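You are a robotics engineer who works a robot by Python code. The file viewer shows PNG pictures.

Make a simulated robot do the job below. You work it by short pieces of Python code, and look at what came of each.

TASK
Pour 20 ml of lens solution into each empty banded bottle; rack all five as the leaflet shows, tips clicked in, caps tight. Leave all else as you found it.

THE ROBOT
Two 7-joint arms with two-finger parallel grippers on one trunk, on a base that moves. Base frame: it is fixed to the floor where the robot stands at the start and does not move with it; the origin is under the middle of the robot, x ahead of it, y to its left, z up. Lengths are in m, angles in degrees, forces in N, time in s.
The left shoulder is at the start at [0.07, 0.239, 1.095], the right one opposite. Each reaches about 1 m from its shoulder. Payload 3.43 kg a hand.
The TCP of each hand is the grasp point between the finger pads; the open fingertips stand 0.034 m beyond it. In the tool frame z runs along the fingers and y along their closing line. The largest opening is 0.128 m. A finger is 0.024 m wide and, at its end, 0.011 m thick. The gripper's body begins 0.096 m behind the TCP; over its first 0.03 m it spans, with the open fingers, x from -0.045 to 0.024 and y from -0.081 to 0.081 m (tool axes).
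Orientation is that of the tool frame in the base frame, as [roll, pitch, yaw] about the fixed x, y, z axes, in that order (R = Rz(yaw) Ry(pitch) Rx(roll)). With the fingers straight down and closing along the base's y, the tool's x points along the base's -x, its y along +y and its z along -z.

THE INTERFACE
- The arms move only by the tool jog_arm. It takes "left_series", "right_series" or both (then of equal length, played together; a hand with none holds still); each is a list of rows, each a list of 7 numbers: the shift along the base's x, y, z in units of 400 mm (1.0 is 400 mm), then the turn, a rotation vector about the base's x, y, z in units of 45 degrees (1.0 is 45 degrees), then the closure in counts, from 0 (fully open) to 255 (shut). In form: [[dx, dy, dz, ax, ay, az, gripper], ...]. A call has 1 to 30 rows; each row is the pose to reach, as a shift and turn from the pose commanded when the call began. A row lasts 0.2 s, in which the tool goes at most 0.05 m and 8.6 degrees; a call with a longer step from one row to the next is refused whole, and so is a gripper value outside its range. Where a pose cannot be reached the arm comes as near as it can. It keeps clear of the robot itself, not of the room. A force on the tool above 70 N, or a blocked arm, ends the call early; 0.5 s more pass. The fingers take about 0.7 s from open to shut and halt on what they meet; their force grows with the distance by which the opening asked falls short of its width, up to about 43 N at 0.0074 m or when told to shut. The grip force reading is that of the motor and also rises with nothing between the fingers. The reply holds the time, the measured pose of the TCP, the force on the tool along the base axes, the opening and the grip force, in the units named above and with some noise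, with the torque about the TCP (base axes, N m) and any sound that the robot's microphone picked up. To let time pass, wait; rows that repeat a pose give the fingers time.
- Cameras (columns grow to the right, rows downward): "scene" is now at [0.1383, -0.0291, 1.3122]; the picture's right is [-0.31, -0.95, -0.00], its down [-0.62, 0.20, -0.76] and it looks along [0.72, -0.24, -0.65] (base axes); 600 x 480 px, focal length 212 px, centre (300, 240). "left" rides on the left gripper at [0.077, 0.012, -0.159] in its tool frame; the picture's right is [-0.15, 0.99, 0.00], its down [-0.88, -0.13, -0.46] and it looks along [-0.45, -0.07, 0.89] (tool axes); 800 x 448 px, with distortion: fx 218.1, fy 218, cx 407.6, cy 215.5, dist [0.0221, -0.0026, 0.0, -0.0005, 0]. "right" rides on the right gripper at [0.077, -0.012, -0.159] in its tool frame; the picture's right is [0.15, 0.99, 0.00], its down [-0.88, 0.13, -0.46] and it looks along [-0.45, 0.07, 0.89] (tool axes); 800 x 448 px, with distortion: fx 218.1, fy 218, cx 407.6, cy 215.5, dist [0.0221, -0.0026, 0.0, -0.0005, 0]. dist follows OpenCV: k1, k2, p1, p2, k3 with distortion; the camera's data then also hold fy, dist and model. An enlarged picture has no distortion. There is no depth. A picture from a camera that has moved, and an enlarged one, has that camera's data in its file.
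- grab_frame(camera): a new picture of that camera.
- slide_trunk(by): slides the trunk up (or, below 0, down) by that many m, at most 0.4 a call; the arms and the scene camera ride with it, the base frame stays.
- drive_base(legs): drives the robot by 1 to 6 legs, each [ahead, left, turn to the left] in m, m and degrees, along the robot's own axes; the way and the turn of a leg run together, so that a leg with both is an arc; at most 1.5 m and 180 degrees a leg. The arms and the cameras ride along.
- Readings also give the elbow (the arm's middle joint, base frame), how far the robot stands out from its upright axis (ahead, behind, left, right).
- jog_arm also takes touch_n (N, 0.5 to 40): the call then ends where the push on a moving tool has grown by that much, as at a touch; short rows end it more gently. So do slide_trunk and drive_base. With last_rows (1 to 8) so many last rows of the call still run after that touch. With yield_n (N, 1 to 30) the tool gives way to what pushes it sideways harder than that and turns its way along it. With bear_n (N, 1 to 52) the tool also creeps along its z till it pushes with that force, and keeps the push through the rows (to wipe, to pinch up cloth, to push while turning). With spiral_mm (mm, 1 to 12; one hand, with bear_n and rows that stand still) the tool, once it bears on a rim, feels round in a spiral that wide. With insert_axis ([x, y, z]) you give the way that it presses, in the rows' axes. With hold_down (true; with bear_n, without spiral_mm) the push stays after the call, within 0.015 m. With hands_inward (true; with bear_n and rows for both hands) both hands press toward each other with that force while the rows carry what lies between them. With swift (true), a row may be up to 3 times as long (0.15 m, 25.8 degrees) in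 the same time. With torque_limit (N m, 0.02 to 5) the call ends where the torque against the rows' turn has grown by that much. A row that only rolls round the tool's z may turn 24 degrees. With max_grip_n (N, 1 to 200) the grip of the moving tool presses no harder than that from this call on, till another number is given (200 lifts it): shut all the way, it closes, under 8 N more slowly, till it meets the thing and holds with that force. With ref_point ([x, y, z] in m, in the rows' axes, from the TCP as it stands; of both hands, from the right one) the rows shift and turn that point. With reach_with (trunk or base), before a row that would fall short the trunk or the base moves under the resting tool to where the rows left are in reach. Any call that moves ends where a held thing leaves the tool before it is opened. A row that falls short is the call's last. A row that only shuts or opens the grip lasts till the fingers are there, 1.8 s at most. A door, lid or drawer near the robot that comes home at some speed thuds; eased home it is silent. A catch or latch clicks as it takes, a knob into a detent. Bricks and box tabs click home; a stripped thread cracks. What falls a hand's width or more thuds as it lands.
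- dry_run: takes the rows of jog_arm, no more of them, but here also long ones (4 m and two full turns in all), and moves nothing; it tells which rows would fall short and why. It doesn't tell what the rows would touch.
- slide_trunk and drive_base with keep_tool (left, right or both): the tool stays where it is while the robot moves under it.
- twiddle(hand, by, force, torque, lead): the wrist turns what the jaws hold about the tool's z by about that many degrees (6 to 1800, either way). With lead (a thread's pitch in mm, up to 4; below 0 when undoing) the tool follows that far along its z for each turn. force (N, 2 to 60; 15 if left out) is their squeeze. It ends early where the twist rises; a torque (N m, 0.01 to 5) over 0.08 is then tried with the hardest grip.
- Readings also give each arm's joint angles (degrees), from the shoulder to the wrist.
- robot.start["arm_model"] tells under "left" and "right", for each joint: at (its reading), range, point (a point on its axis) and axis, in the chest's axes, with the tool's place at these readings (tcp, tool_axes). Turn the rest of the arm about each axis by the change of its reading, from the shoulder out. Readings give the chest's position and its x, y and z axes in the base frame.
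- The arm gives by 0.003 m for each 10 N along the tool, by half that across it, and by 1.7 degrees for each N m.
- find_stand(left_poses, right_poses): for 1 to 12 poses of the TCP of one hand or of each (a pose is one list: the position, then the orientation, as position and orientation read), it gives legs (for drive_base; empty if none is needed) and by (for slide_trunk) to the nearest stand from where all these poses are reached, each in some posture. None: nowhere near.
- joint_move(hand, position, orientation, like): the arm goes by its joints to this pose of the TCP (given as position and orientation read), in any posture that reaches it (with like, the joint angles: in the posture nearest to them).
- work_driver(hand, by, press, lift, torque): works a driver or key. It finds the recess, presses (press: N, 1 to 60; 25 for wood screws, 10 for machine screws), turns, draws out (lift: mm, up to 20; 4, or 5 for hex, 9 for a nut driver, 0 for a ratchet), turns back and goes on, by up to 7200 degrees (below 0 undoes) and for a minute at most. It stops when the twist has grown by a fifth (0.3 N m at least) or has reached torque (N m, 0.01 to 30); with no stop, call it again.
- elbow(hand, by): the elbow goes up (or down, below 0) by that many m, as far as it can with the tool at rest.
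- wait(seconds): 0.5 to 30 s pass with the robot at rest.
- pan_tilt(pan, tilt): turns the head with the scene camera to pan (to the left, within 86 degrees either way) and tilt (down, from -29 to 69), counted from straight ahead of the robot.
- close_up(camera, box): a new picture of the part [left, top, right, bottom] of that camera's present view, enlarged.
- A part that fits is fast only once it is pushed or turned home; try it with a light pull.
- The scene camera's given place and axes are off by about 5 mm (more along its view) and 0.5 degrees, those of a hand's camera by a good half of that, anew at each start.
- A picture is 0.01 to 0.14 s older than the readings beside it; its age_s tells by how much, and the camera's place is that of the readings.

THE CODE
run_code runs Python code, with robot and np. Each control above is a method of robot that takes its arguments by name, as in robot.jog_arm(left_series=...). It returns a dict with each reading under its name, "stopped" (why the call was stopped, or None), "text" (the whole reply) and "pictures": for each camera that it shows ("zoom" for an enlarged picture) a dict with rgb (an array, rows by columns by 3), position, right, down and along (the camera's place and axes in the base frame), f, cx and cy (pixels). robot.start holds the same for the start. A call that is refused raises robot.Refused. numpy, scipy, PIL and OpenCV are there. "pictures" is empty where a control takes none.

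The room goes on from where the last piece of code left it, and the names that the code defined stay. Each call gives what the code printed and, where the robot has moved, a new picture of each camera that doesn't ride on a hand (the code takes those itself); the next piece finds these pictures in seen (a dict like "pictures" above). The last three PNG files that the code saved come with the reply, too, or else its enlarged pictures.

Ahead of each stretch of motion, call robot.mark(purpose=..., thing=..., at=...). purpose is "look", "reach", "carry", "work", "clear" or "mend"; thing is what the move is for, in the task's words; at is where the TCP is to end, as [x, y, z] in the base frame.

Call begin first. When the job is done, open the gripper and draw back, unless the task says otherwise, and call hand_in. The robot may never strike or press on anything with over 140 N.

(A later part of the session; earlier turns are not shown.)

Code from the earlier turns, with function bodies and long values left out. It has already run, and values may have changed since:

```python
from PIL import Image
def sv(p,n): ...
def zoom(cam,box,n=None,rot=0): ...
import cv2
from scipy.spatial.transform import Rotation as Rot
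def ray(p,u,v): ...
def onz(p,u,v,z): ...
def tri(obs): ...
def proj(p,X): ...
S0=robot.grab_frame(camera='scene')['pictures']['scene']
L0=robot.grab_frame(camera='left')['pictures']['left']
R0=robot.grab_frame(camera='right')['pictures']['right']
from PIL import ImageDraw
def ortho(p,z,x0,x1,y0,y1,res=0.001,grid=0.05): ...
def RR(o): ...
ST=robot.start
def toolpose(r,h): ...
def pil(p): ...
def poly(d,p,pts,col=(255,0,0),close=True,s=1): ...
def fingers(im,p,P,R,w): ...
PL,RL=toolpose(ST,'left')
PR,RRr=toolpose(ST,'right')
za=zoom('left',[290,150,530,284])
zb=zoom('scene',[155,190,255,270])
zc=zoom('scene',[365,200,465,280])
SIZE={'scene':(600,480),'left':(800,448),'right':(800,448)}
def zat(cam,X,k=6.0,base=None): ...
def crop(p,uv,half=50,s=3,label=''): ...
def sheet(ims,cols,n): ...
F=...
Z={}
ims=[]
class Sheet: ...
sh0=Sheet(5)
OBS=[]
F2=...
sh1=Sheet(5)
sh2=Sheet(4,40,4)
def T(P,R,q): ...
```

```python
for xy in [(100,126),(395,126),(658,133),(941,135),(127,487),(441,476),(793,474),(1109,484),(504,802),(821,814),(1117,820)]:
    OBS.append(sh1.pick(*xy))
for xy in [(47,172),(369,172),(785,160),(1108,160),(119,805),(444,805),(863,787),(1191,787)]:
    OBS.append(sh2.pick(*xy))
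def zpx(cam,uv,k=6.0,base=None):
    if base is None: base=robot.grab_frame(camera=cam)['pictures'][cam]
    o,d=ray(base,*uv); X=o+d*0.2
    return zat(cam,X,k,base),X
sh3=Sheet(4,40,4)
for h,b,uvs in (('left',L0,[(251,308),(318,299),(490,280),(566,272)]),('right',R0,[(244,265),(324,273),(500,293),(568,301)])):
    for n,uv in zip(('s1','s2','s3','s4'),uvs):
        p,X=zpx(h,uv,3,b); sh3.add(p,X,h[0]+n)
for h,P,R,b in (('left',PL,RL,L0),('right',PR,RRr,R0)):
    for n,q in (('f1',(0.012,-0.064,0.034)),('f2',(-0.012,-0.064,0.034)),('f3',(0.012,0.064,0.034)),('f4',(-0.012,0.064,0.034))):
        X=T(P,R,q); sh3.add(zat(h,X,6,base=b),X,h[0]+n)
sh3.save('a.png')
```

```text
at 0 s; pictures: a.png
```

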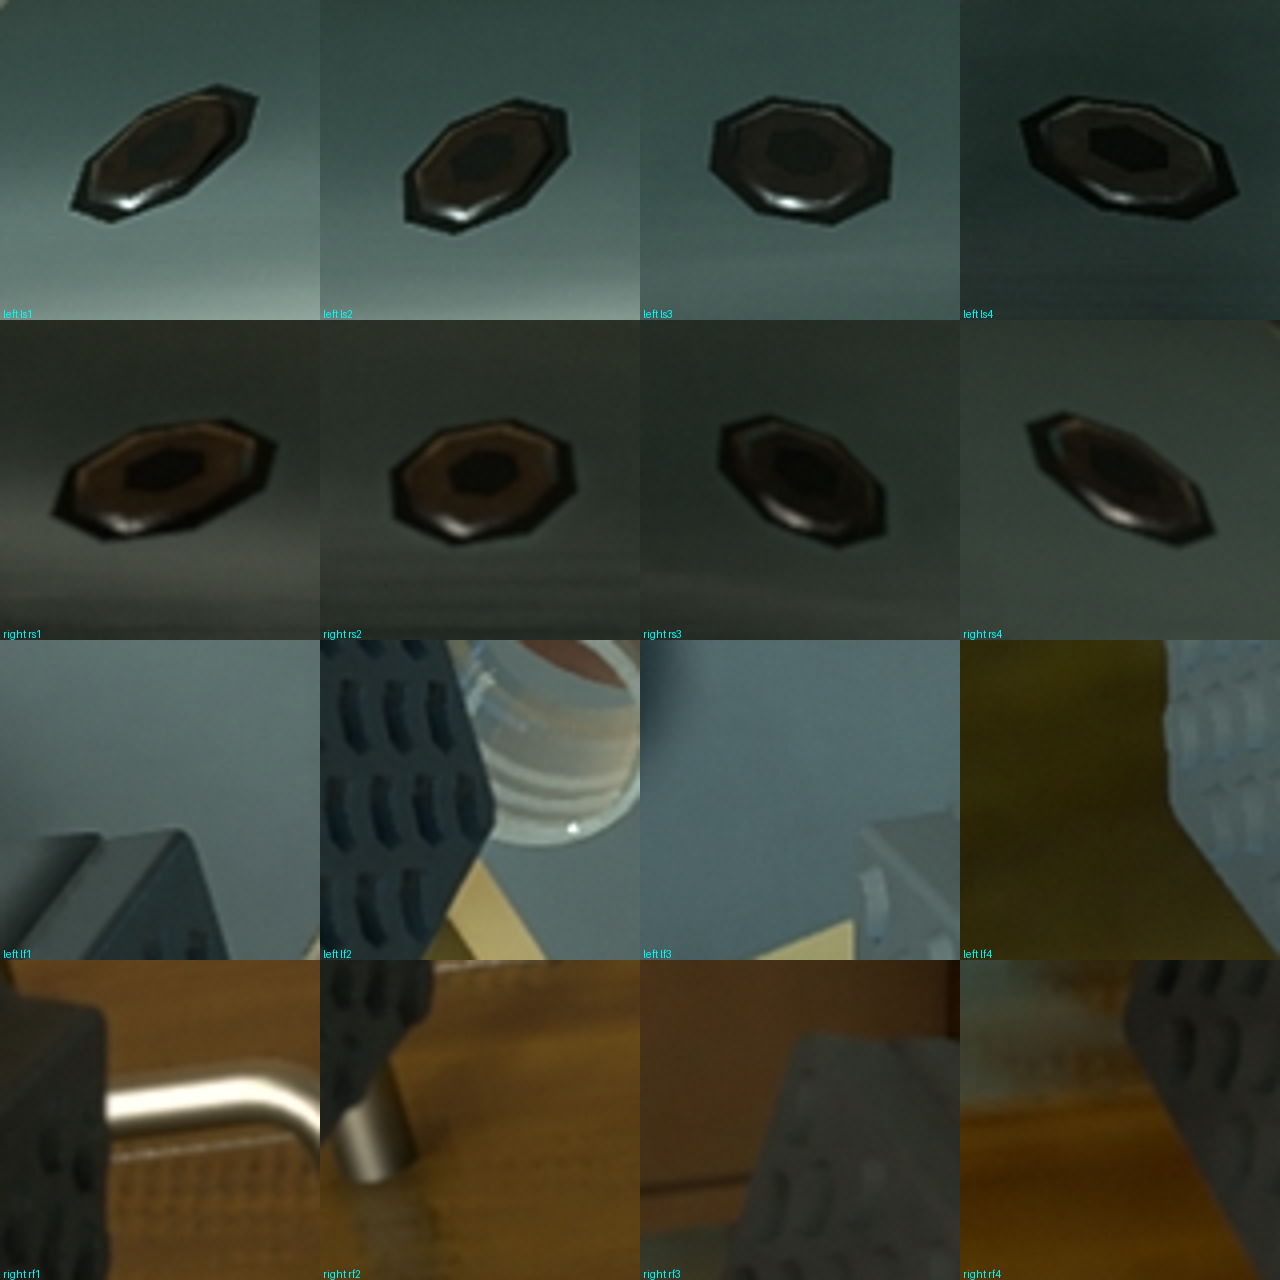

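```python
for xy in [(164,154),(486,166),(801,160),(1129,158),(164,480),(484,482),(803,481),(1121,479),(186,827),(498,820),(855,828),(1170,805),(105,1008),(433,1008),(800,1032),(1126,1035)]:
    OBS.append(sh3.pick(*xy))
from scipy.optimize import least_squares
def camR(p):
    C=np.array([p['right'],p['down'],p['along']]).T
    U,_,V=np.linalg.svd(C); return U@V
MOUNT={}
for h,P,R,b in (('left',PL,RL,L0),('right',PR,RRr,R0)):
    MOUNT[h]=(R.T@(np.array(b['position'])-P),R.T@camR(b)); print(h,MOUNT[h])
CAL={c:np.zeros(6) for c in ('scene','left','right')}
def cor(p,cal=None,cam=None):
    cam=cam or p['cam']; c=(cal or CAL)[cam]
    C=camR(p); q=dict(p); q['cam']=cam
    q['position']=np.array(p['position'])+C@c[:3]; C2=C@Rot.from_rotvec(c[3:]).as_matrix()
    q['right'],q['down'],q['along']=C2.T; return q
TOOL0={'l':(PL,RL),'r':(PR,RRr)}
def solve0(OBS):
    names=sorted({o[3] for o in OBS if not (o[3][0] in 'lr' and o[3][1] in 'sf' and len(o[3])==3)})
    X0=np.array([{**F,**F2}[n] for n in names])
    def unpack(x):
        cal={c:x[6*i:6*i+6] for i,c in enumerate(('scene','left','right'))}
        return cal,x[18:25],x[25:37].reshape(2,6),x[37:].reshape(-1,3)
    def res(x,verbose=False):
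        cal,g,dt,Xs=unpack(x); r=[]
        for p,u,v,n in OBS:
            q=cor(p,cal)
            if n in names: X=Xs[names.index(n)]
            else:
                P,R=TOOL0[n[0]]; k=int(n[2])-1
                if n[1]=='s': t=(g[0],[-g[2],-g[3],g[3],g[2]][k],g[1])
                else: t=([g[4],-g[4],g[4],-g[4]][k],[-g[5],-g[5],g[5],g[5]][k],g[6])
                X=P+R@np.array(t)
                if p['cam']=='scene':
                    d=dt['lr'.index(n[0])]; X=P+d[:3]+Rot.from_rotvec(d[3:]).apply(X-P)
            if n in names and p['cam']!='scene':
                h=p['cam'][0]; P,R=TOOL0[h]; d=dt['lr'.index(h)]
                X=P+Rot.from_rotvec(-d[3:]).apply(X-P-d[:3])
            e=(proj(q,X)-[u,v]); s=2.0 if n[1]=='f' and len(n)==3 else 0.8
            r+=list(e/s)
            if verbose: print(p['cam'],n,e.round(1),end=' | ')
        r+=list(cal['scene']/[.004,.004,.007,.008,.008,.008])
        for c in ('left','right'): r+=list(cal[c]/[.003,.003,.004,.005,.005,.005])
        r+=list((dt/[.0003,.0003,.0003,.001,.001,.001]).ravel())
        r+=[(g[4]-0.012)/0.0005,(g[5]-0.064)/0.0003,(g[6]-0.034)/0.0005]
        zs=[Xs[names.index(n)][2] for n in names if n.startswith('tip')]; r+=list((np.array(zs)-np.mean(zs))/0.0001)
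        zs=[Xs[names.index(n)][2] for n in names if n.startswith('mat')]; r+=list((np.array(zs)-np.mean(zs))/0.0001)
        return np.array(r)
    x0=np.r_[np.zeros(18),[0.022,-0.105,0.055,0.03,0.012,0.064,0.034],np.zeros(12),X0.ravel()]
    s=least_squares(res,x0,x_scale=0.001,loss='soft_l1'); res(s.x,True); print()
    cal,g,dt,Xs=unpack(s.x); sd=np.sqrt(np.diag(np.linalg.inv(s.jac.T@s.jac)))
    print(cal,g,dt,sep='\n'); print('sd',sd[:18])
    for n,X,e in zip(names,Xs,sd[37:].reshape(-1,3)): print(n,X,e)
    return cal,g,dict(zip(names,Xs))
cal,G,PTS=solve0(OBS); CAL.update(cal)
```

```text
left (array([ 0.0778,  0.0119, -0.1589]), array([[-0.1473, -0.8799, -0.4517],
       [ 0.9891, -0.1315, -0.0664],
       [-0.0009, -0.4566,  0.8897]]))
right (array([ 0.0791, -0.0114, -0.1579]), array([[ 0.1464, -0.8799, -0.452 ],
       [ 0.9892,  0.1296,  0.0683],
       [-0.0016, -0.4571,  0.8894]]))
scene matFR [ 0.2 -0.1] | scene matBR [ 0.  -0.1] | scene matBL [-0.3 -0.3] | scene leafR [-0.  0.] | scene leafL [-0.  -0.2] | left matFR [ 0.1 -0.1] | left matBR [ 0. -0.] | left matBL [-0.2 -0.1] | left leafR [-0.  0.] | right leafL [ 0.  -0.2] | scene tip_a [ 0.  -0.2] | scene tip_b [0.1 0.3] | scene tip_c [-0.1  0.3] | scene tip_d [ 0.2 -0.1] | left tip_a [ 0.  -0.1] | left tip_b [ 0.  -0.1] | left tip_c [0.1 0.2] | left tip_d [ 0.  -0.1] | right tip_b [-0.1  0.4] | right tip_c [-0.2 -0.2] | right tip_d [0.2 0.2] | scene ls1 [-0.   0.3] | scene ls2 [-0.2  0.2] | scene ls3 [0.  0.2] | scene ls4 [ 0.1 -0.1] | scene rs1 [0.1 0. ] | scene rs2 [ 0. -0.] | scene rs3 [-0.1 -0. ] | scene rs4 [-0.  -0.1] | left ls1 [-0.  -0.1] | left ls2 [-0.1  0. ] | left ls3 [-0.1  0.1] | left ls4 [ 0.1 -0.1] | right rs1 [0.1 0.1] | right rs2 [-0.1  0.1] | right rs3 [-0.  -0.1] | right rs4 [ 0.1 -0.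 ] | left lf1 [0.1 0.5] | left lf2 [ 0.1 -0.3] | left lf3 [-0.  -0.7] | left lf4 [0.2 1.8] | right rf1 [0.9 0.3] | right rf2 [-0.3  0.1] | right rf3 [ 0.8 -0.3] | right rf4 [-0.9 -1.3] | 
{'scene': array([0.0002, 0.0014, 0.0085, 0.0029, 0.0076, 0.0047]), 'left': array([-0.0021, -0.0003,  0.0014,  0.0026,  0.0031,  0.0005]), 'right': array([ 0.0004,  0.0038,  0.003 ,  0.0003,  0.0026, -0.0026])}
[ 0.0227 -0.1031  0.0533  0.0292  0.0117  0.0641  0.0339]
[[-0.      0.      0.     -0.      0.0003  0.0001]
 [ 0.     -0.     -0.      0.0001 -0.0001 -0.0001]]
sd [0.0009 0.0011 0.0011 0.002  0.0014 0.0008 0.0002 0.0005 0.0011 0.0022 0.001  0.0009 0.0001 0.0005 0.0011 0.002  0.001  0.0008]
leafL [0.6825 0.5543 0.7681] [0.0011 0.0017 0.0015]
leafR [0.812  0.1731 0.7691] [0.002  0.0008 0.0024]
matBL [0.5769 0.546  0.7664] [0.0009 0.0013 0.0013]
matBR [ 0.7533 -0.0679  0.7664] [0.0011 0.0006 0.0013]
matFR [ 0.4859 -0.1447  0.7664] [0.0007 0.0005 0.0013]
tip_a [0.7166 0.0139 0.7904] [0.0009 0.0005 0.0013]
tip_b [0.6379 0.2196 0.7904] [0.0008 0.0006 0.0013]
tip_c [0.6114 0.3751 0.7905] [0.0008 0.0009 0.0013]
tip_d [0.5833 0.4534 0.7904] [0.0008 0.0011 0.0013]
at 0 s; pictures: none, as the robot has not moved
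```

```python
import time
for i in range(4):
    r=robot.wait(seconds=0.5)
    pl=robot.grab_frame(camera='left')['pictures']['left']; pr=robot.grab_frame(camera='right')['pictures']['right']
    print(r['left_position'],r['left_orientation'],pl['position'],pl['along'],r['right_position'],r['right_orientation'],pr['position'],pr['along'],r['right_wrist_force'])
print(r['text'])
```

```text
[0.6208, 0.0638, 0.9915] [179.8, -0.1, -179.9] [0.5442 0.0745 1.1499] [ 0.45   -0.0645 -0.8907] [0.3779, -0.3615, 1.0157] [179.9, -0.2, -180.0] [ 0.3003 -0.3731  1.1732] [ 0.4497  0.0689 -0.8904] [-0.4, 0.4, 0.5]
[0.6195, 0.0642, 0.9914] [179.9, -0.1, 180.0] [0.5433 0.0751 1.151 ] [ 0.4488 -0.0638 -0.8914] [0.3779, -0.3615, 1.0157] [179.9, -0.2, -180.0] [ 0.3002 -0.3731  1.1732] [ 0.4499  0.0688 -0.8903] [-0.3, 0.3, -0.1]
[0.6195, 0.0643, 0.9913] [179.9, -0.1, -179.9] [0.5433 0.0751 1.1509] [ 0.4486 -0.0638 -0.8915] [0.3779, -0.3615, 1.0157] [179.9, -0.2, -180.0] [ 0.3002 -0.3731  1.1732] [ 0.45    0.0688 -0.8903] [0.3, 0.4, -0.6]
[0.6195, 0.0643, 0.9913] [179.9, -0.1, -179.9] [0.5433 0.0751 1.1509] [ 0.4486 -0.0638 -0.8915] [0.3779, -0.3615, 1.0157] [179.9, -0.2, -180.0] [ 0.3002 -0.3731  1.1732] [ 0.45    0.0688 -0.8903] [0.5, 0.5, -0.5]
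t: 2.0
left_position: [0.6195, 0.0643, 0.9913]
left_orientation: [179.9, -0.1, -179.9]
left_wrist_force: [-1.2, 0.3, -0.5]
left_mean force: [0.17, 0.22, -0.23]
left_torque: [-0.02, 0.0, 0.01]
left_gripper_width: 0.128
left_grasp_force: 0.0
left_joint angles: [87.0, 17.9, -63.8, 90.5, 87.0, -115.3, 71.3]
left_elbow: [0.4863, 0.3415, 1.0898]
right_position: [0.3779, -0.3615, 1.0157]
right_orientation: [179.9, -0.2, -180.0]
right_wrist_force: [0.5, 0.5, -0.5]
right_mean force: [0.0, -0.17, 0.1]
right_torque: [-0.03, -0.05, -0.01]
right_gripper_width: 0.1279
right_grasp_force: 0.0
right_joint angles: [84.0, 69.4, -50.0, 135.0, -65.7, 115.1, -109.6]
right_elbow: [0.2439, -0.6318, 1.0969]
trunk travel left (down, up): [-0.575, 0.365]
robot x, y, heading: [-0.0012, 0.0002, 0.2]
stands out: [0.671, 0.299, 0.423, 0.713]
chest position: [0.0048, -0.0014, 1.0935]
chest axes: [[1.0, 0.0, -0.0038], [0.0, 1.0, 0.0013], [0.0038, -0.0013, 1.0]]
head pan, tilt: [-18.2, 40.1]
at 2 s; pictures: scene
```

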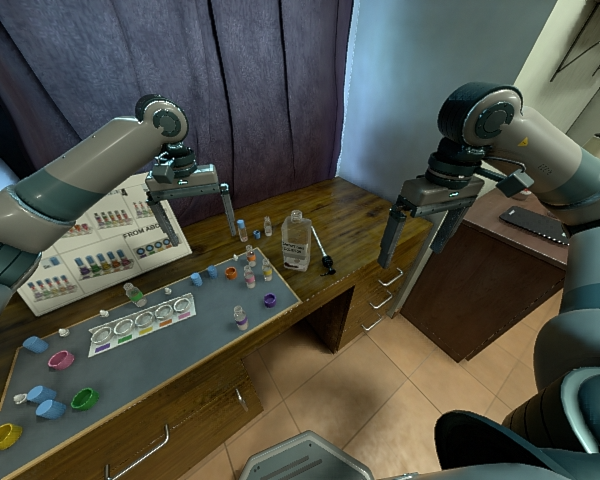

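```python
def frame(cam):
    p=robot.grab_frame(camera=cam)['pictures'][cam]; p['cam']=cam; return p
def gray(p): return cv2.cvtColor(np.asarray(p['rgb']).astype('uint8'),cv2.COLOR_RGB2GRAY).astype('float32')
def Kof(p): return np.array([[p['f'],0,p['cx']],[0,p['f'],p['cy']],[0,0,1]])
def transfer(p,u,v,base,half=22,search=14):
    o,d=ray(p,u,v); k=p['f']/base['f']
    q=zat(p['cam'],np.array(base['position'])+camR(base)@camR(p).T@d*0.3,min(k,6),base)
    H=Kof(q)@np.linalg.inv(Kof(p)); w=H@[u,v,1]; u2,v2=w[:2]/w[2]
    g0=cv2.warpPerspective(gray(p),H,gray(q).shape[::-1],flags=cv2.INTER_CUBIC)
    t=cv2.getRectSubPix(g0,(2*half+1,)*2,(u2,v2)); s=cv2.getRectSubPix(gray(q),(2*(half+search)+1,)*2,(u2,v2))
    m=cv2.matchTemplate(s,t,cv2.TM_CCOEFF_NORMED); j,i=np.unravel_index(m.argmax(),m.shape)
    sub=lambda a,b,c:0.5*(a-c)/(a-2*b+c)
    di=sub(*m[j,i-1:i+2]) if 0<i<m.shape[1]-1 else 0; dj=sub(*m[j-1:j+2,i]) if 0<j<m.shape[0]-1 else 0
    return q,u2+i+di-search,v2+j+dj-search,(round(i+di-search,1),round(j+dj-search,1),round(float(m.max()),2))
B={c:frame(c) for c in SIZE}
OBS1=[]
for p,u,v,n in OBS:
    q,u2,v2,info=transfer(p,u,v,B[p['cam']]); OBS1.append((q,u2,v2,n)); print(p['cam'],n,[float(x) for x in info],end=' | ')
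print()
last=r
for h in ('left','right'):
    P,R=toolpose(r,h); TOOL0[h[0]]=(P,R); MOUNT[h]=(R.T@(np.array(B[h]['position'])-P),R.T@camR(B[h])); print(h,MOUNT[h])
cal,G,PTS=solve0(OBS1); CAL.update(cal)
```

```text
scene matFR [-0.2, -0.0, 0.98] | scene matBR [-0.0, 0.0, 1.0] | scene matBL [-0.0, 0.0, 0.99] | scene leafR [0.0, 0.0, 1.0] | scene leafL [-0.0, 0.0, 1.0] | left matFR [-0.5, 2.4, 0.99] | left matBR [-0.9, 1.2, 1.0] | left matBL [-6.4, 2.6, 0.99] | left leafR [-1.0, 1.2, 0.99] | right leafL [-1.7, -1.2, 1.0] | scene tip_a [0.0, 0.0, 0.99] | scene tip_b [0.1, -0.0, 0.99] | scene tip_c [-0.0, -0.0, 1.0] | scene tip_d [-0.0, -0.0, 1.0] | left tip_a [-0.9, 1.1, 1.0] | left tip_b [-1.5, 1.1, 0.99] | left tip_c [-3.2, 2.0, 1.0] | left tip_d [-4.7, 2.3, 1.0] | right tip_b [-1.0, -0.7, 1.0] | right tip_c [-1.3, -1.4, 0.99] | right tip_d [-1.9, -1.5, 1.0] | scene ls1 [-0.1, -0.1, 0.98] | scene ls2 [-0.1, -0.1, 0.98] | scene ls3 [-0.1, -0.2, 0.98] | scene ls4 [-0.1, -0.2, 0.99] | scene rs1 [-1.7, 0.1, 0.99] | scene rs2 [-1.7, -0.1, 0.97] | scene rs3 [-0.9, -0.6, 0.96] | scene rs4 [-1.1, -0.7, 0.97] | left ls1 [0.0, 0.1, 1.0] | left ls2 [0.1, 0.0, 1.0] | left ls3 [-0.0, -0.1, 0.99] | left ls4 [-0.1, 0.1, 0.99] | right rs1 [0.1, 0.2, 0.99] | right rs2 [-0.0, -0.0, 1.0] | right rs3 [0.1, -0.0, 1.0] | right rs4 [0.0, -0.0, 1.0] | left lf1 [0.0, -0.2, 1.0] | left lf2 [-0.3, 1.0, 0.99] | left lf3 [0.1, -0.1, 0.96] | left lf4 [0.1, 0.1, 1.0] | right rf1 [0.1, 0.2, 1.0] | right rf2 [-0.2, -0.1, 0.98] | right rf3 [0.7, -0.3, 0.9] | right rf4 [-0.1, -0.3, 0.97] | 
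left (array([ 0.0765,  0.0112, -0.1594]), array([[-0.1478, -0.8807, -0.4501],
       [ 0.989 , -0.1322, -0.0661],
       [-0.0013, -0.4549,  0.8905]]))
right (array([ 0.0782, -0.0113, -0.1572]), array([[ 0.1473, -0.8792, -0.4532],
       [ 0.9891,  0.1311,  0.0672],
       [ 0.0003, -0.4581,  0.8889]]))
scene matFR [ 0.5 -0. ] | scene matBR [ 0.  -0.2] | scene matBL [-0.1 -0.4] | scene leafR [-0.1  0. ] | scene leafL [-0.1 -0.3] | left matFR [ 0.2 -0. ] | left matBR [ 0.  -0.1] | left matBL [-0.1 -0.2] | left leafR [-0.  0.] | right leafL [ 0.  -0.3] | scene tip_a [ 0.  -0.2] | scene tip_b [0.  0.3] | scene tip_c [-0.2  0.3] | scene tip_d [ 0.1 -0.1] | left tip_a [ 0.  -0.1] | left tip_b [-0.2  0.2] | left tip_c [0.  0.1] | left tip_d [ 0.  -0.1] | right tip_b [0.4 0.1] | right tip_c [-0.3 -0. ] | right tip_d [0.  0.1] | scene ls1 [-0.1  0.4] | scene ls2 [-0.2  0.3] | scene ls3 [0.  0.3] | scene ls4 [ 0.2 -0. ] | scene rs1 [-0.1 -0.1] | scene rs2 [ 0.1 -0.1] | scene rs3 [-0.3  0.1] | scene rs4 [ 0.2 -0.1] | left ls1 [ 0. -0.] | left ls2 [0. 0.] | left ls3 [0.  0.2] | left ls4 [ 0.1 -0.1] | right rs1 [ 0.1 -0.3] | right rs2 [-0.  0.] | right rs3 [-0.1  0.1] | right rs4 [0.  0.2] | left lf1 [-0.5  0.4] | left lf2 [-0.2 -1.3] | left lf3 [-0.4 -0.7] | left lf4 [-0.1  1.9] | right rf1 [ 0.7 -0.1] | right rf2 [-0.4  0.3] | right rf3 [0.2 0.3] | right rf4 [-0.8 -0.4] | 
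{'scene': array([-0.0003,  0.0014,  0.0079,  0.002 ,  0.0078,  0.0039]), 'left': array([-0.0016, -0.0014,  0.0013,  0.0023,  0.0035, -0.0003]), 'right': array([ 0.0004,  0.0037,  0.0021,  0.0034,  0.0043, -0.0014])}
[ 0.0225 -0.1032  0.0532  0.0292  0.0117  0.0641  0.0339]
[[ 0.0001 -0.      0.0001  0.0003  0.0002  0.0003]
 [-0.0001  0.     -0.0001 -0.0003  0.0001  0.0005]]
sd [0.0009 0.0012 0.0011 0.002  0.0015 0.0008 0.0002 0.0005 0.0011 0.0023 0.0011 0.0009 0.0001 0.0005 0.0011 0.0021 0.001  0.0009]
leafL [0.6811 0.5546 0.768 ] [0.0011 0.0017 0.0015]
leafR [0.8116 0.1739 0.7682] [0.002  0.0009 0.0024]
matBL [0.5757 0.5465 0.7662] [0.0009 0.0014 0.0013]
matBR [ 0.7524 -0.0672  0.7662] [0.0011 0.0006 0.0013]
matFR [ 0.4852 -0.1442  0.7662] [0.0007 0.0005 0.0013]
tip_a [0.7157 0.0145 0.7901] [0.0009 0.0005 0.0013]
tip_b [0.637  0.2203 0.7901] [0.0008 0.0006 0.0013]
tip_c [0.6104 0.3757 0.7901] [0.0008 0.0009 0.0013]
tip_d [0.5822 0.454  0.7901] [0.0008 0.0011 0.0013]
at 2 s; pictures: 155_zoom.png, 156_zoom.png, 157_zoom.png
```

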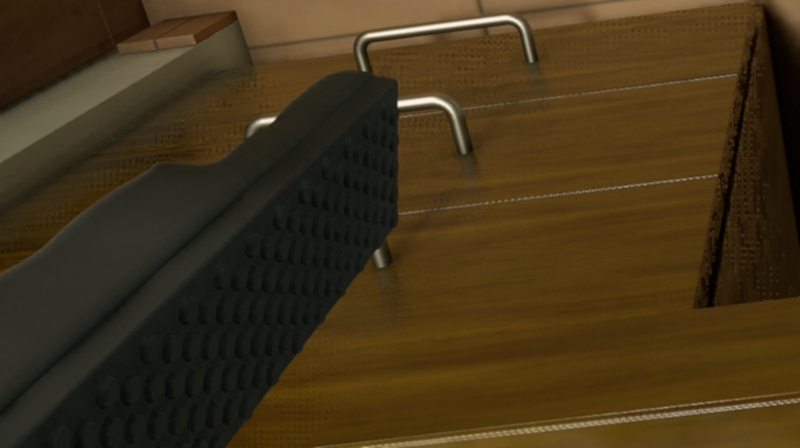

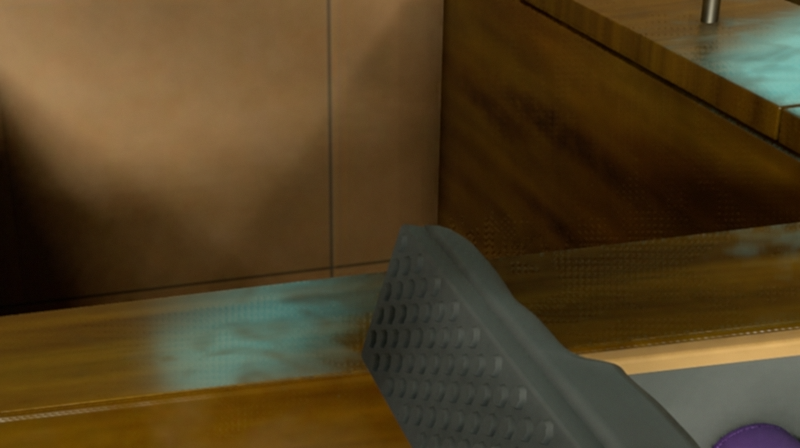

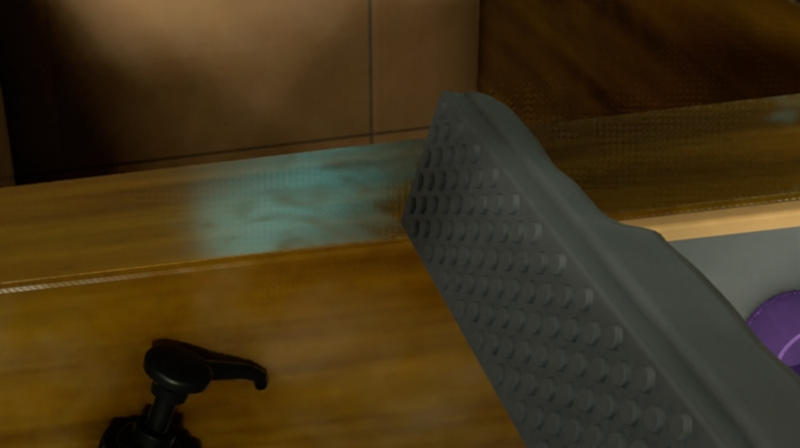

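```python
ZM=0.7662
HC={}
for h in ('left','right'):
    q=cor(B[h]); P,R=TOOL0[h[0]]; HC[h]=(R.T@(q['position']-P),R.T@camR(q)); print(h,HC[h])
def circ(c,r,n=72,axis=None):
    a=np.linspace(0,2*np.pi,n,endpoint=False)
    e1,e2=np.array([1.,0,0]),np.array([0,1.,0])
    if axis is not None:
        axis=np.array(axis,float)/np.linalg.norm(axis); e1=np.cross(axis,[0.3,0.5,0.81]); e1/=np.linalg.norm(e1); e2=np.cross(axis,e1)
    return np.array(c)+r*(np.outer(np.cos(a),e1)+np.outer(np.sin(a),e2))
def tile(p,X,circles=(),half=90,s=3,label='',pts=()):
    uv=proj(p,X); u0,v0=int(round(uv[0]))-half,int(round(uv[1]))-half
    im=pil(p).crop((u0,v0,u0+2*half,v0+2*half)).resize((int(2*half*s),)*2,Image.BICUBIC); d=ImageDraw.Draw(im)
    cols=[(255,0,0),(0,255,0),(0,255,255),(255,255,0),(255,0,255),(255,128,0)]
    for i,c in enumerate(circles):
        for x,y in (proj(p,c if isinstance(c,np.ndarray) else circ(*c))-[u0,v0]+0.5)*s-0.5: d.rectangle([x-0.5,y-0.5,x+0.5,y+0.5],fill=cols[i%6])
    for Q in pts:
        x,y=(proj(p,Q)-[u0,v0]+0.5)*s-0.5; d.line([(x-5,y),(x+5,y)],fill=(255,0,0)); d.line([(x,y-5),(x,y+5)],fill=(255,0,0))
    d.text((3,3),p['cam']+' '+label,fill=(0,255,255)); return im
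def zc_(cam,X,k=6.0): return cor(zat(cam,X,k,B[cam]))
def edgefit(pics,c,r,fit=(1,1,1,1),rng=(8,4,2.5,2),pol=0,axis=None,verbose=False,mask=None):
    "snap a circle (centre c, radius r) to picture edges; pol +1: brighter inside"
    x=np.r_[c,r].astype(float); fit=np.array(fit,bool)
    ims=[cv2.GaussianBlur(np.asarray(p['rgb']).astype('float32'),(0,0),0.8) for p in pics]
    for w in rng:
        data=[]
        for p,im in zip(pics,ims):
            uv=proj(p,circ(x[:3],x[3],axis=axis)); t=np.roll(uv,-1,0)-np.roll(uv,1,0); n=np.c_[t[:,1],-t[:,0]]; n/=np.linalg.norm(n,axis=1)[:,None]
            if np.mean(np.sum(n*(uv-uv.mean(0)),1))<0: n=-n
            s=np.arange(-w-1,w+1.01,0.25); Q=(uv[:,None]+n[:,None]*s[None,:,None]).astype('float32')
            v=cv2.remap(im,Q[...,0],Q[...,1],cv2.INTER_LINEAR); g=v[:,8:]-v[:,:-8]
            g=np.linalg.norm(g,axis=2) if pol==0 else -pol*g.sum(2)
            j=g.argmax(1); m=g.max(1); wt=np.clip(m/np.percentile(m,60),0,1)*(j>0)*(j<g.shape[1]-1)
            if mask is not None: wt=wt*mask(p,circ(x[:3],x[3],axis=axis))
            data.append((uv+n*s[4:-4][j][:,None],n,wt))
        def res(y):
            z=x.copy(); z[fit]=y
            return np.concatenate([np.sum((proj(p,circ(z[:3],z[3],axis=axis))-e)*n,1)*wt for p,(e,n,wt) in zip(pics,data)])
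        o=least_squares(res,x[fit],x_scale=0.001,loss='cauchy',f_scale=max(0.5,w/4)); x[fit]=o.x
    return x,float(np.median(np.abs(o.fun)))
ims=[]
for n,X,r in (('sl_orange',(0.647,0.034,0.792),0.0175),('cap1',(0.648,0.139,0.80),0.012),('well_pink',(0.566,0.18,0.778),0.021)):
    for cam in ('scene','left'):
        p=zc_(cam,X); ims.append(tile(p,X,[(X,r),((X[0],X[1],ZM),r)],90,2.5,n))
sheet(ims,2,'a.png')
```

```text
left (array([ 0.0774,  0.0097, -0.1576]), array([[-0.146 , -0.8818, -0.4485],
       [ 0.9893, -0.132 , -0.0624],
       [-0.0042, -0.4528,  0.8916]]))
right (array([ 0.0741, -0.0103, -0.1571]), array([[ 0.1505, -0.8805, -0.4496],
       [ 0.9886,  0.1327,  0.071 ],
       [-0.0029, -0.4551,  0.8904]]))
at 2 s; pictures: a.png
```

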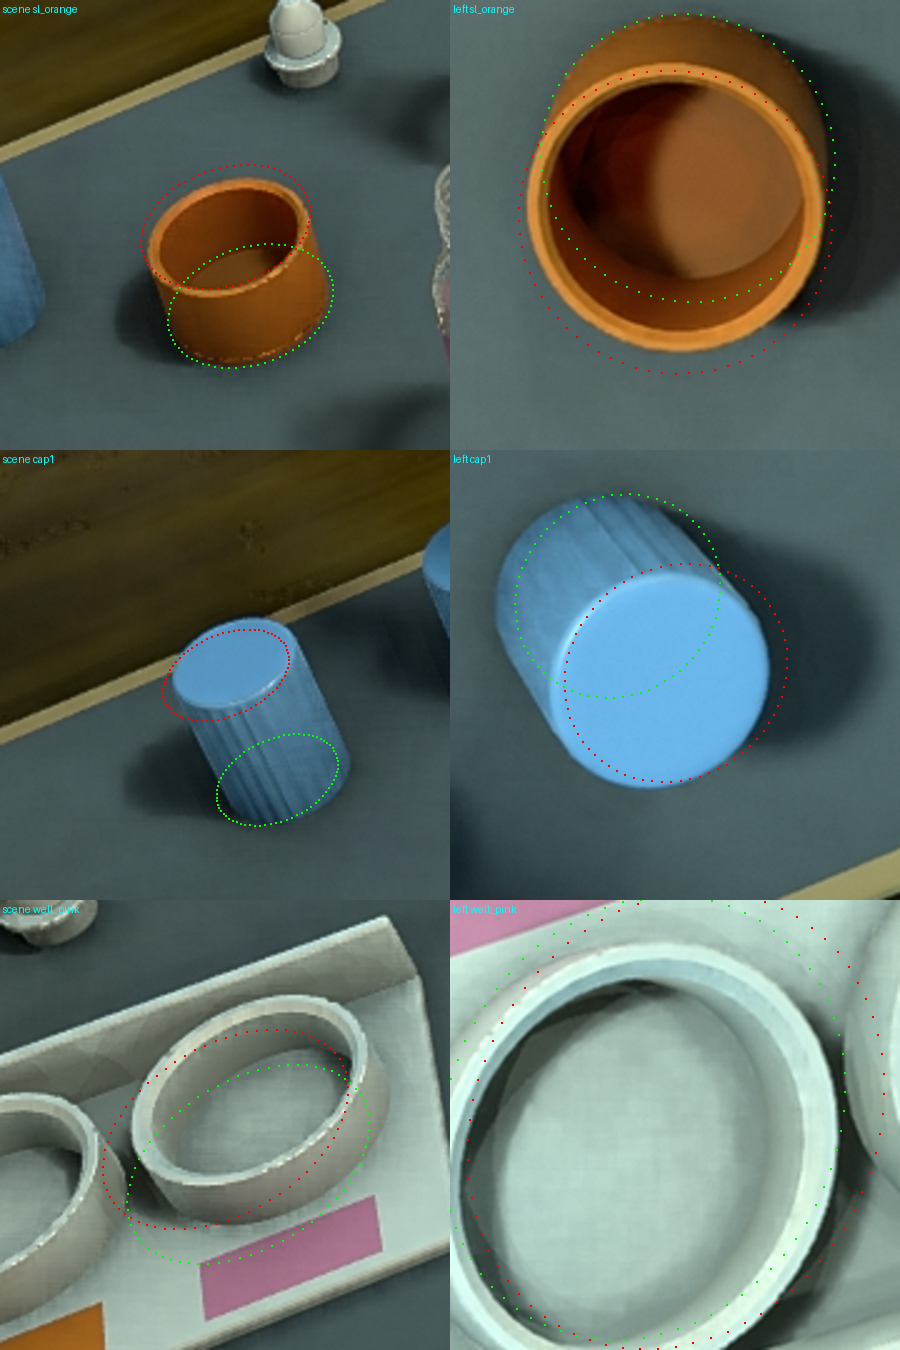

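```python
class TS:
    def __init__(s,cols,half=90,sc=2.5): s.t=[];s.cols=cols;s.half=half;s.sc=sc
    def add(s,p,X,circles=(),label='',pts=()):
        uv=proj(p,X); u0,v0=int(round(uv[0]))-s.half,int(round(uv[1]))-s.half
        s.t.append((p,u0,v0,tile(p,X,circles,s.half,s.sc,label,pts)))
    def save(s,n='a.png'): sheet([t[3] for t in s.t],s.cols,n)
    def pick(s,x,y):
        w=int(2*s.half*s.sc); i=int(y//w)*s.cols+int(x//w); p,u0,v0,_=s.t[i]
        return p,u0+(x%w+0.5)/s.sc-0.5,v0+(y%w+0.5)/s.sc-0.5
def cfit(obs,c,r,fit=(1,1,1,1)):
    x=np.r_[c,r].astype(float); fit=np.array(fit,bool)
    def res(y):
        z=x.copy(); z[fit]=y
        return [np.linalg.norm(onz(p,u,v,z[2])[:2]-z[:2])-z[3] for p,u,v in obs]
    o=least_squares(res,x[fit],x_scale=0.001); x[fit]=o.x; return x,np.abs(o.fun).max()
ts=TS(2)
for n,X,r in (('sl_orange',(0.647,0.034,0.792),0.0175),('cap1',(0.648,0.139,0.80),0.012),('well_pink',(0.566,0.18,0.778),0.021)):
    for cam in ('scene','left'): ts.add(zc_(cam,X),X)
pk=lambda t,l:[t.pick(*q) for q in l]
a=cfit(pk(ts,[(148,252),(245,178),(310,220),(210,297),(527,208),(670,63),(824,205),(680,351)]),(0.647,0.034,0.79),0.017);print('sleeve',a)
print(edgefit([ts.t[0][0],ts.t[1][0]],a[0][:3],a[0][3],rng=(2,2)))
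a=cfit(pk(ts,[(172,680),(250,617),(296,645),(215,710),(548,690),(665,572),(769,665),(655,788)]),(0.648,0.139,0.80),0.012);print('cap',a)
print(edgefit([ts.t[2][0],ts.t[3][0]],a[0][:3],a[0][3],rng=(2,2),pol=1))
a=cfit(pk(ts,[(132,1120),(290,995),(367,1060),(205,1186),(660,942),(838,1125),(747,1328),(470,1082)]),(0.566,0.18,0.778),0.021);print('well outer',a)
a2=cfit(pk(ts,[(152,1120),(285,1011),(352,1060),(215,1172),(650,981),(803,1125),(720,1309)]),a[0][:3],0.018);print('well inner',a2)
print('well foot',cfit(pk(ts,[(388,1095),(240,1222),(330,1188),(180,1210)]),(a[0][0],a[0][1],0.77),a[0][3],(0,0,1,0)))
print('rack corner',tri([(cor(o[0]),o[1],o[2]) for o in (sh1.pick(1318,160),sh1.pick(1310,460))]))
# bottles
BOT={'orange':(0.679,-0.036),'yellow':(0.600,-0.076),'pink':(0.590,-0.018),'purple':(0.464,0.022),'green':(0.626,0.298)}
tb=TS(3,150,1.6)
for cam in ('scene','left'):
    for n in ('yellow','purple','green'):
        X=(*BOT[n],0.805); tb.add(zc_(cam,X,6 if cam=='scene' else 4),X,[((*BOT[n],ZM),0.014),((*BOT[n],0.845),0.009)],n)
tb.save('a.png')
```

```text
sleeve (array([0.646 , 0.034 , 0.7897, 0.0167]), np.float64(0.00014308777002245213))
(array([0.6458, 0.034 , 0.79  , 0.0167]), 0.19805382469696015)
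cap (array([0.6475, 0.1365, 0.8033, 0.0119]), np.float64(0.00033814487165047605))
(array([0.6473, 0.1364, 0.8038, 0.0117]), 0.21938045503401477)
well outer (array([0.5691, 0.1746, 0.7834, 0.0201]), np.float64(0.0006571938336348594))
well inner (array([0.5691, 0.1742, 0.7828, 0.0171]), np.float64(0.0001795144807052694))
well foot (array([0.5691, 0.1746, 0.7705, 0.0201]), np.float64(0.0002424555386133405))
rack corner (array([0.5346, 0.1409, 0.7687]), [2.351399139181338e-05, 2.3513991391821718e-05])
at 2 s; pictures: a.png
```

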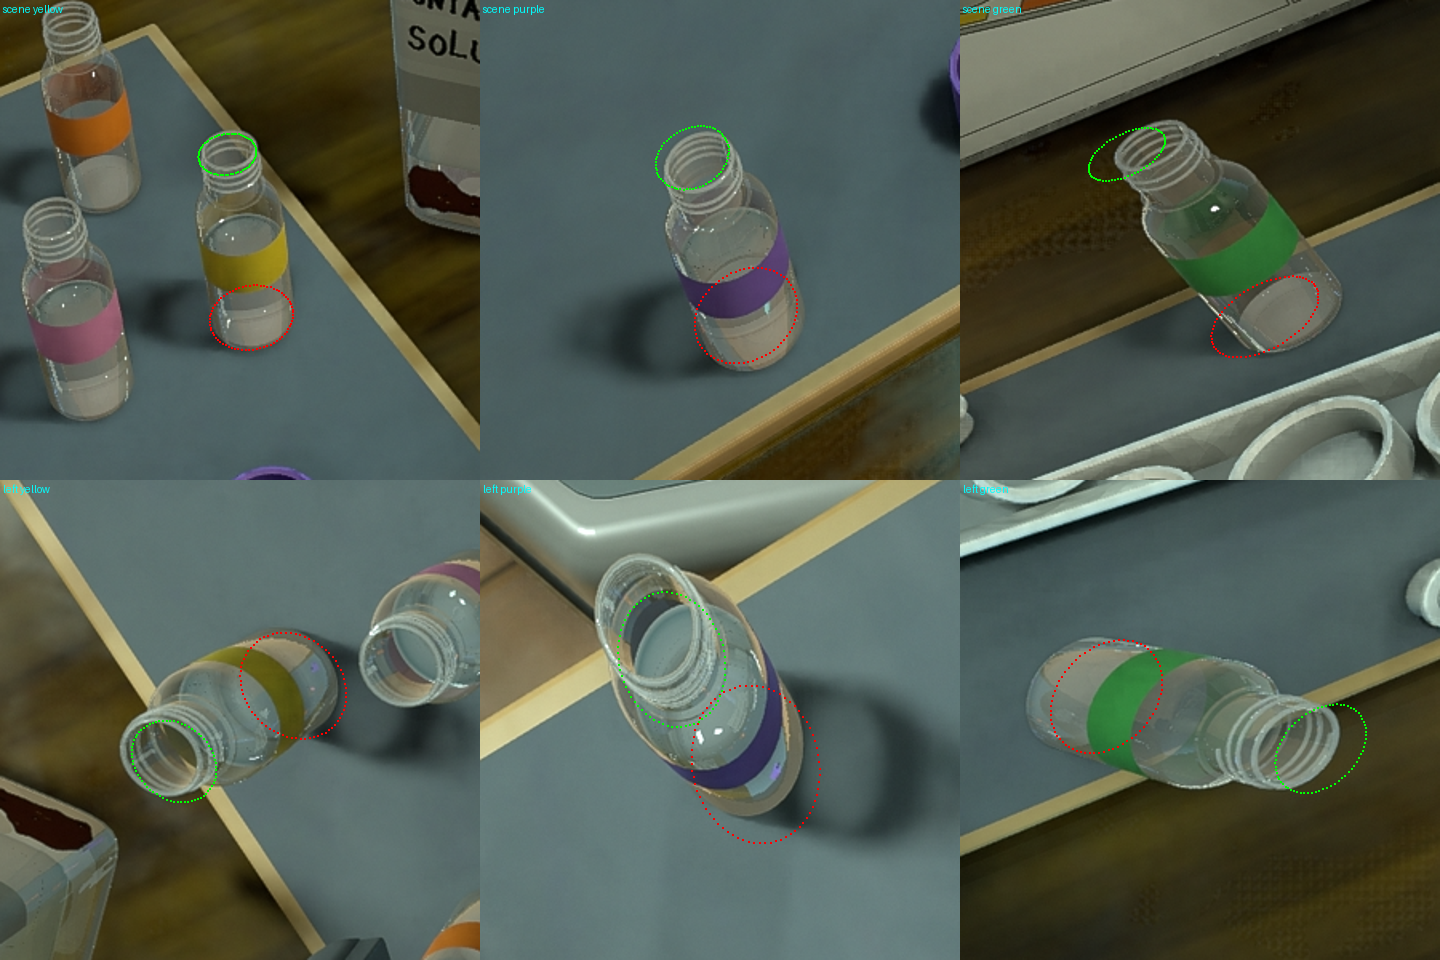

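```python
g=cfit(pk(tb,[(1116,162),(1168,121),(1190,136),(1135,174),(1339,730),(1305,704),(1258,762),(1290,787)]),(*BOT['green'],0.845),0.009);print('green mouth',g)
pu=cfit(pk(tb,[(664,163),(705,128),(736,152),(694,189),(595,600),(640,554),(704,630),(662,688)]),(*BOT['purple'],0.845),0.009);print('purple mouth',pu)
ye=cfit(pk(tb,[(200,152),(232,130),(257,149),(226,171),(120,750),(152,713),(201,762),(170,797)]),(*BOT['yellow'],0.845),0.009);print('yellow mouth',ye)
print('green band top',cfit(pk(tb,[(1185,258),(1215,256),(1250,236),(1274,205),(1138,720),(1160,675),(1140,765)]),(*g[0][:2],0.81),0.014,(0,0,1,1)))
print('green band bot',cfit(pk(tb,[(1205,294),(1240,290),(1275,268),(1296,238),(1088,722),(1110,674),(1100,758)]),(*g[0][:2],0.80),0.014,(0,0,1,1)))
print('purple band top',cfit(pk(tb,[(690,285),(725,292),(765,272),(782,240)]),(*pu[0][:2],0.81),0.014,(0,0,1,0)))
print('purple level',cfit(pk(tb,[(740,210),(700,222),(770,230)]),(*pu[0][:2],0.81),0.013,(0,0,1,0)))
print('yellow level',cfit(pk(tb,[(245,214),(215,222),(270,220)]),(*ye[0][:2],0.81),0.013,(0,0,1,0)))
BOT['green']=g[0][:2];BOT['purple']=pu[0][:2];BOT['yellow']=ye[0][:2]
tb2=TS(3,85,3)
for n in ('yellow','purple','green'):
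    X=(*BOT[n],0.805); tb2.add(zc_('scene',X),X,[],n)
for n in ('pink','orange'):
    X=(*BOT[n],0.805); tb2.add(zc_('scene',X),X,[],n)
X=(*BOT['purple'],0.805); tb2.add(zc_('right',X,2.5),X,[],'purple')
tb2.save('a.png')
```

```text
green mouth (array([0.6236, 0.2904, 0.848 , 0.0086]), np.float64(0.0011789108431548255))
purple mouth (array([0.4599, 0.02  , 0.8496, 0.0088]), np.float64(0.0005534194542614179))
yellow mouth (array([ 0.5974, -0.0763,  0.8492,  0.0088]), np.float64(0.0003503677401154714))
green band top (array([0.6236, 0.2904, 0.8132, 0.0134]), np.float64(0.001659064218457143))
green band bot (array([0.6236, 0.2904, 0.7985, 0.0146]), np.float64(0.0005264275501830895))
purple band top (array([0.4599, 0.02  , 0.8096, 0.014 ]), np.float64(0.00022653729170565504))
purple level (array([0.4599, 0.02  , 0.8044, 0.013 ]), np.float64(0.0017316484405936784))
yellow level (array([ 0.5974, -0.0763,  0.8062,  0.013 ]), np.float64(0.0005468487479231114))
at 2 s; pictures: a.png
```

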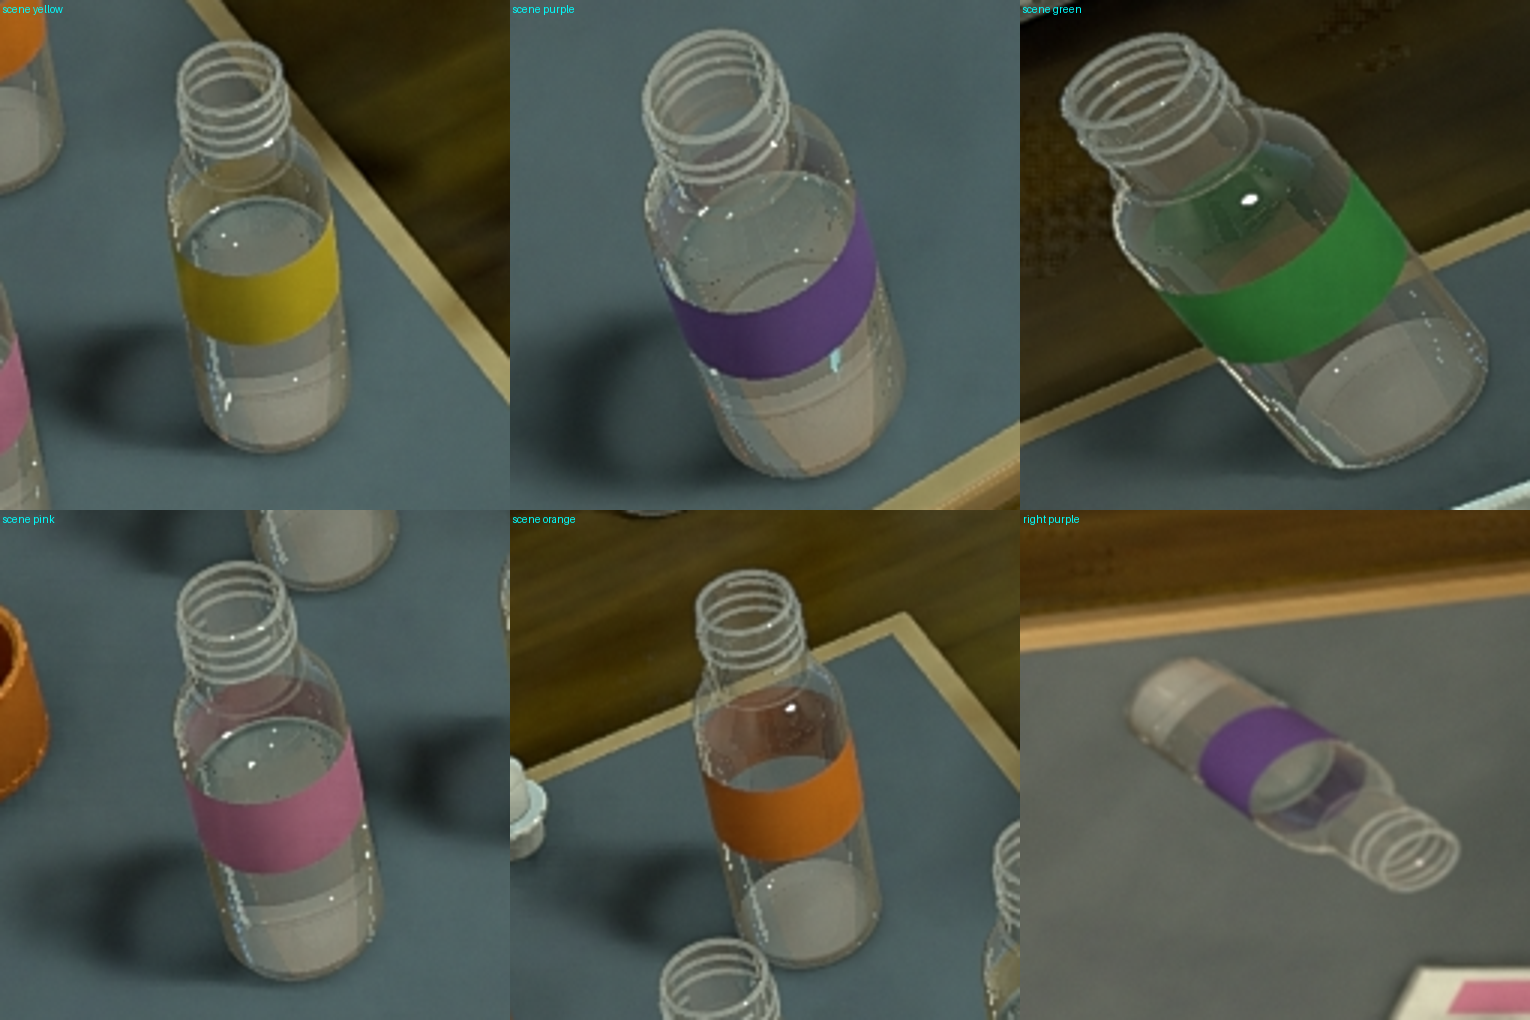

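```python
def jointfit(groups,x0,names):
    # groups: list of (obs, fn(params)->(cx,cy,z,r))
    def res(x):
        P=dict(zip(names,x)); r=[]
        for obs,fn in groups:
            cx,cy,z,rr=fn(P); r+=[np.linalg.norm(onz(p,u,v,z)[:2]-[cx,cy])-rr for p,u,v in obs]
        return r
    o=least_squares(res,x0,x_scale=0.001); return dict(zip(names,o.x.round(4))),np.abs(o.fun).max()
mo={'yellow':pk(tb2,[(178,83),(238,40),(283,68),(224,114)])+pk(tb,[(120,750),(152,713),(201,762),(170,797)]),
    'purple':pk(tb2,[(642,105),(720,29),(774,75),(695,149),(1459,852),(1408,891),(1428,830),(1379,868)])+pk(tb,[(595,600),(640,554),(704,630),(662,688)]),
    'green':pk(tb2,[(1062,105),(1160,33),(1200,60),(1105,133)])+pk(tb,[(1339,730),(1305,704),(1290,787)]),
    'pink':pk(tb2,[(176,612),(240,561),(287,597),(225,647)]),
    'orange':pk(tb2,[(695,610),(752,569),(797,599),(740,639)])}
bt={'yellow':pk(tb2,[(195,268),(250,277),(305,258),(328,228)]),'purple':pk(tb2,[(690,303),(745,313),(810,287),(850,235),(1250,800),(1275,765),(1315,742)]),'green':pk(tb2,[(1190,295),(1250,288),(1310,255),(1345,205)]),'pink':pk(tb2,[(205,793),(260,805),(315,787),(345,755)]),'orange':pk(tb2,[(725,786),(770,793),(820,778)])}
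bb={'yellow':pk(tb2,[(205,335),(260,346),(315,326)]),'purple':pk(tb2,[(710,368),(760,380),(830,350),(1199,762),(1225,725),(1270,706)]),'green':pk(tb2,[(1230,360),(1290,358),(1350,328),(1395,280)]),'pink':pk(tb2,[(220,862),(275,874),(330,854)]),'orange':pk(tb2,[(738,853),(785,862),(835,846)])}
lv={'yellow':pk(tb2,[(200,222),(255,198),(305,207)]),'purple':pk(tb2,[(790,171),(835,185),(720,188)]),'pink':pk(tb2,[(215,748),(280,718),(325,727)])}
names=[];x0=[];groups=[]
for n in BOT: names+=[n+'x',n+'y']; x0+=list(BOT[n])
names+=['zm','rm','zt','zb','rb','lyellow','lpurple','lpink']; x0+=[0.849,0.0088,0.811,0.797,0.0145,0.805,0.805,0.805]
for n in BOT:
    groups.append((mo[n],lambda P,n=n:(P[n+'x'],P[n+'y'],P['zm'],P['rm'])))
    groups.append((bt[n],lambda P,n=n:(P[n+'x'],P[n+'y'],P['zt'],P['rb'])))
    groups.append((bb[n],lambda P,n=n:(P[n+'x'],P[n+'y'],P['zb'],P['rb'])))
    if n in lv: groups.append((lv[n],lambda P,n=n:(P[n+'x'],P[n+'y'],P['l'+n],P['rb']-0.0012)))
BP,e=jointfit(groups,x0,names); print({k:float(v) for k,v in BP.items()},e)
for n in BOT: BOT[n]=np.array([BP[n+'x'],BP[n+'y']])
X=(0.63,-0.19,0.85)
big_s=zc_('scene',X,6); big_l=zc_('left',(0.63,-0.18,0.86),3.6)
pil(big_s).resize((1200,960),Image.BICUBIC).save('a.png'); pil(big_l).resize((1600,896),Image.BICUBIC).save('b.png')
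```

```text
{'orangex': 0.6746, 'orangey': -0.0384, 'yellowx': 0.5974, 'yellowy': -0.0765, 'pinkx': 0.586, 'pinky': -0.0205, 'purplex': 0.4596, 'purpley': 0.0204, 'greenx': 0.6229, 'greeny': 0.2894, 'zm': 0.849, 'rm': 0.0088, 'zt': 0.8155, 'zb': 0.7979, 'rb': 0.0141, 'lyellow': 0.8059, 'lpurple': 0.8066, 'lpink': 0.8059} 0.0012987321691576726
at 2 s; pictures: a.png, b.png
```

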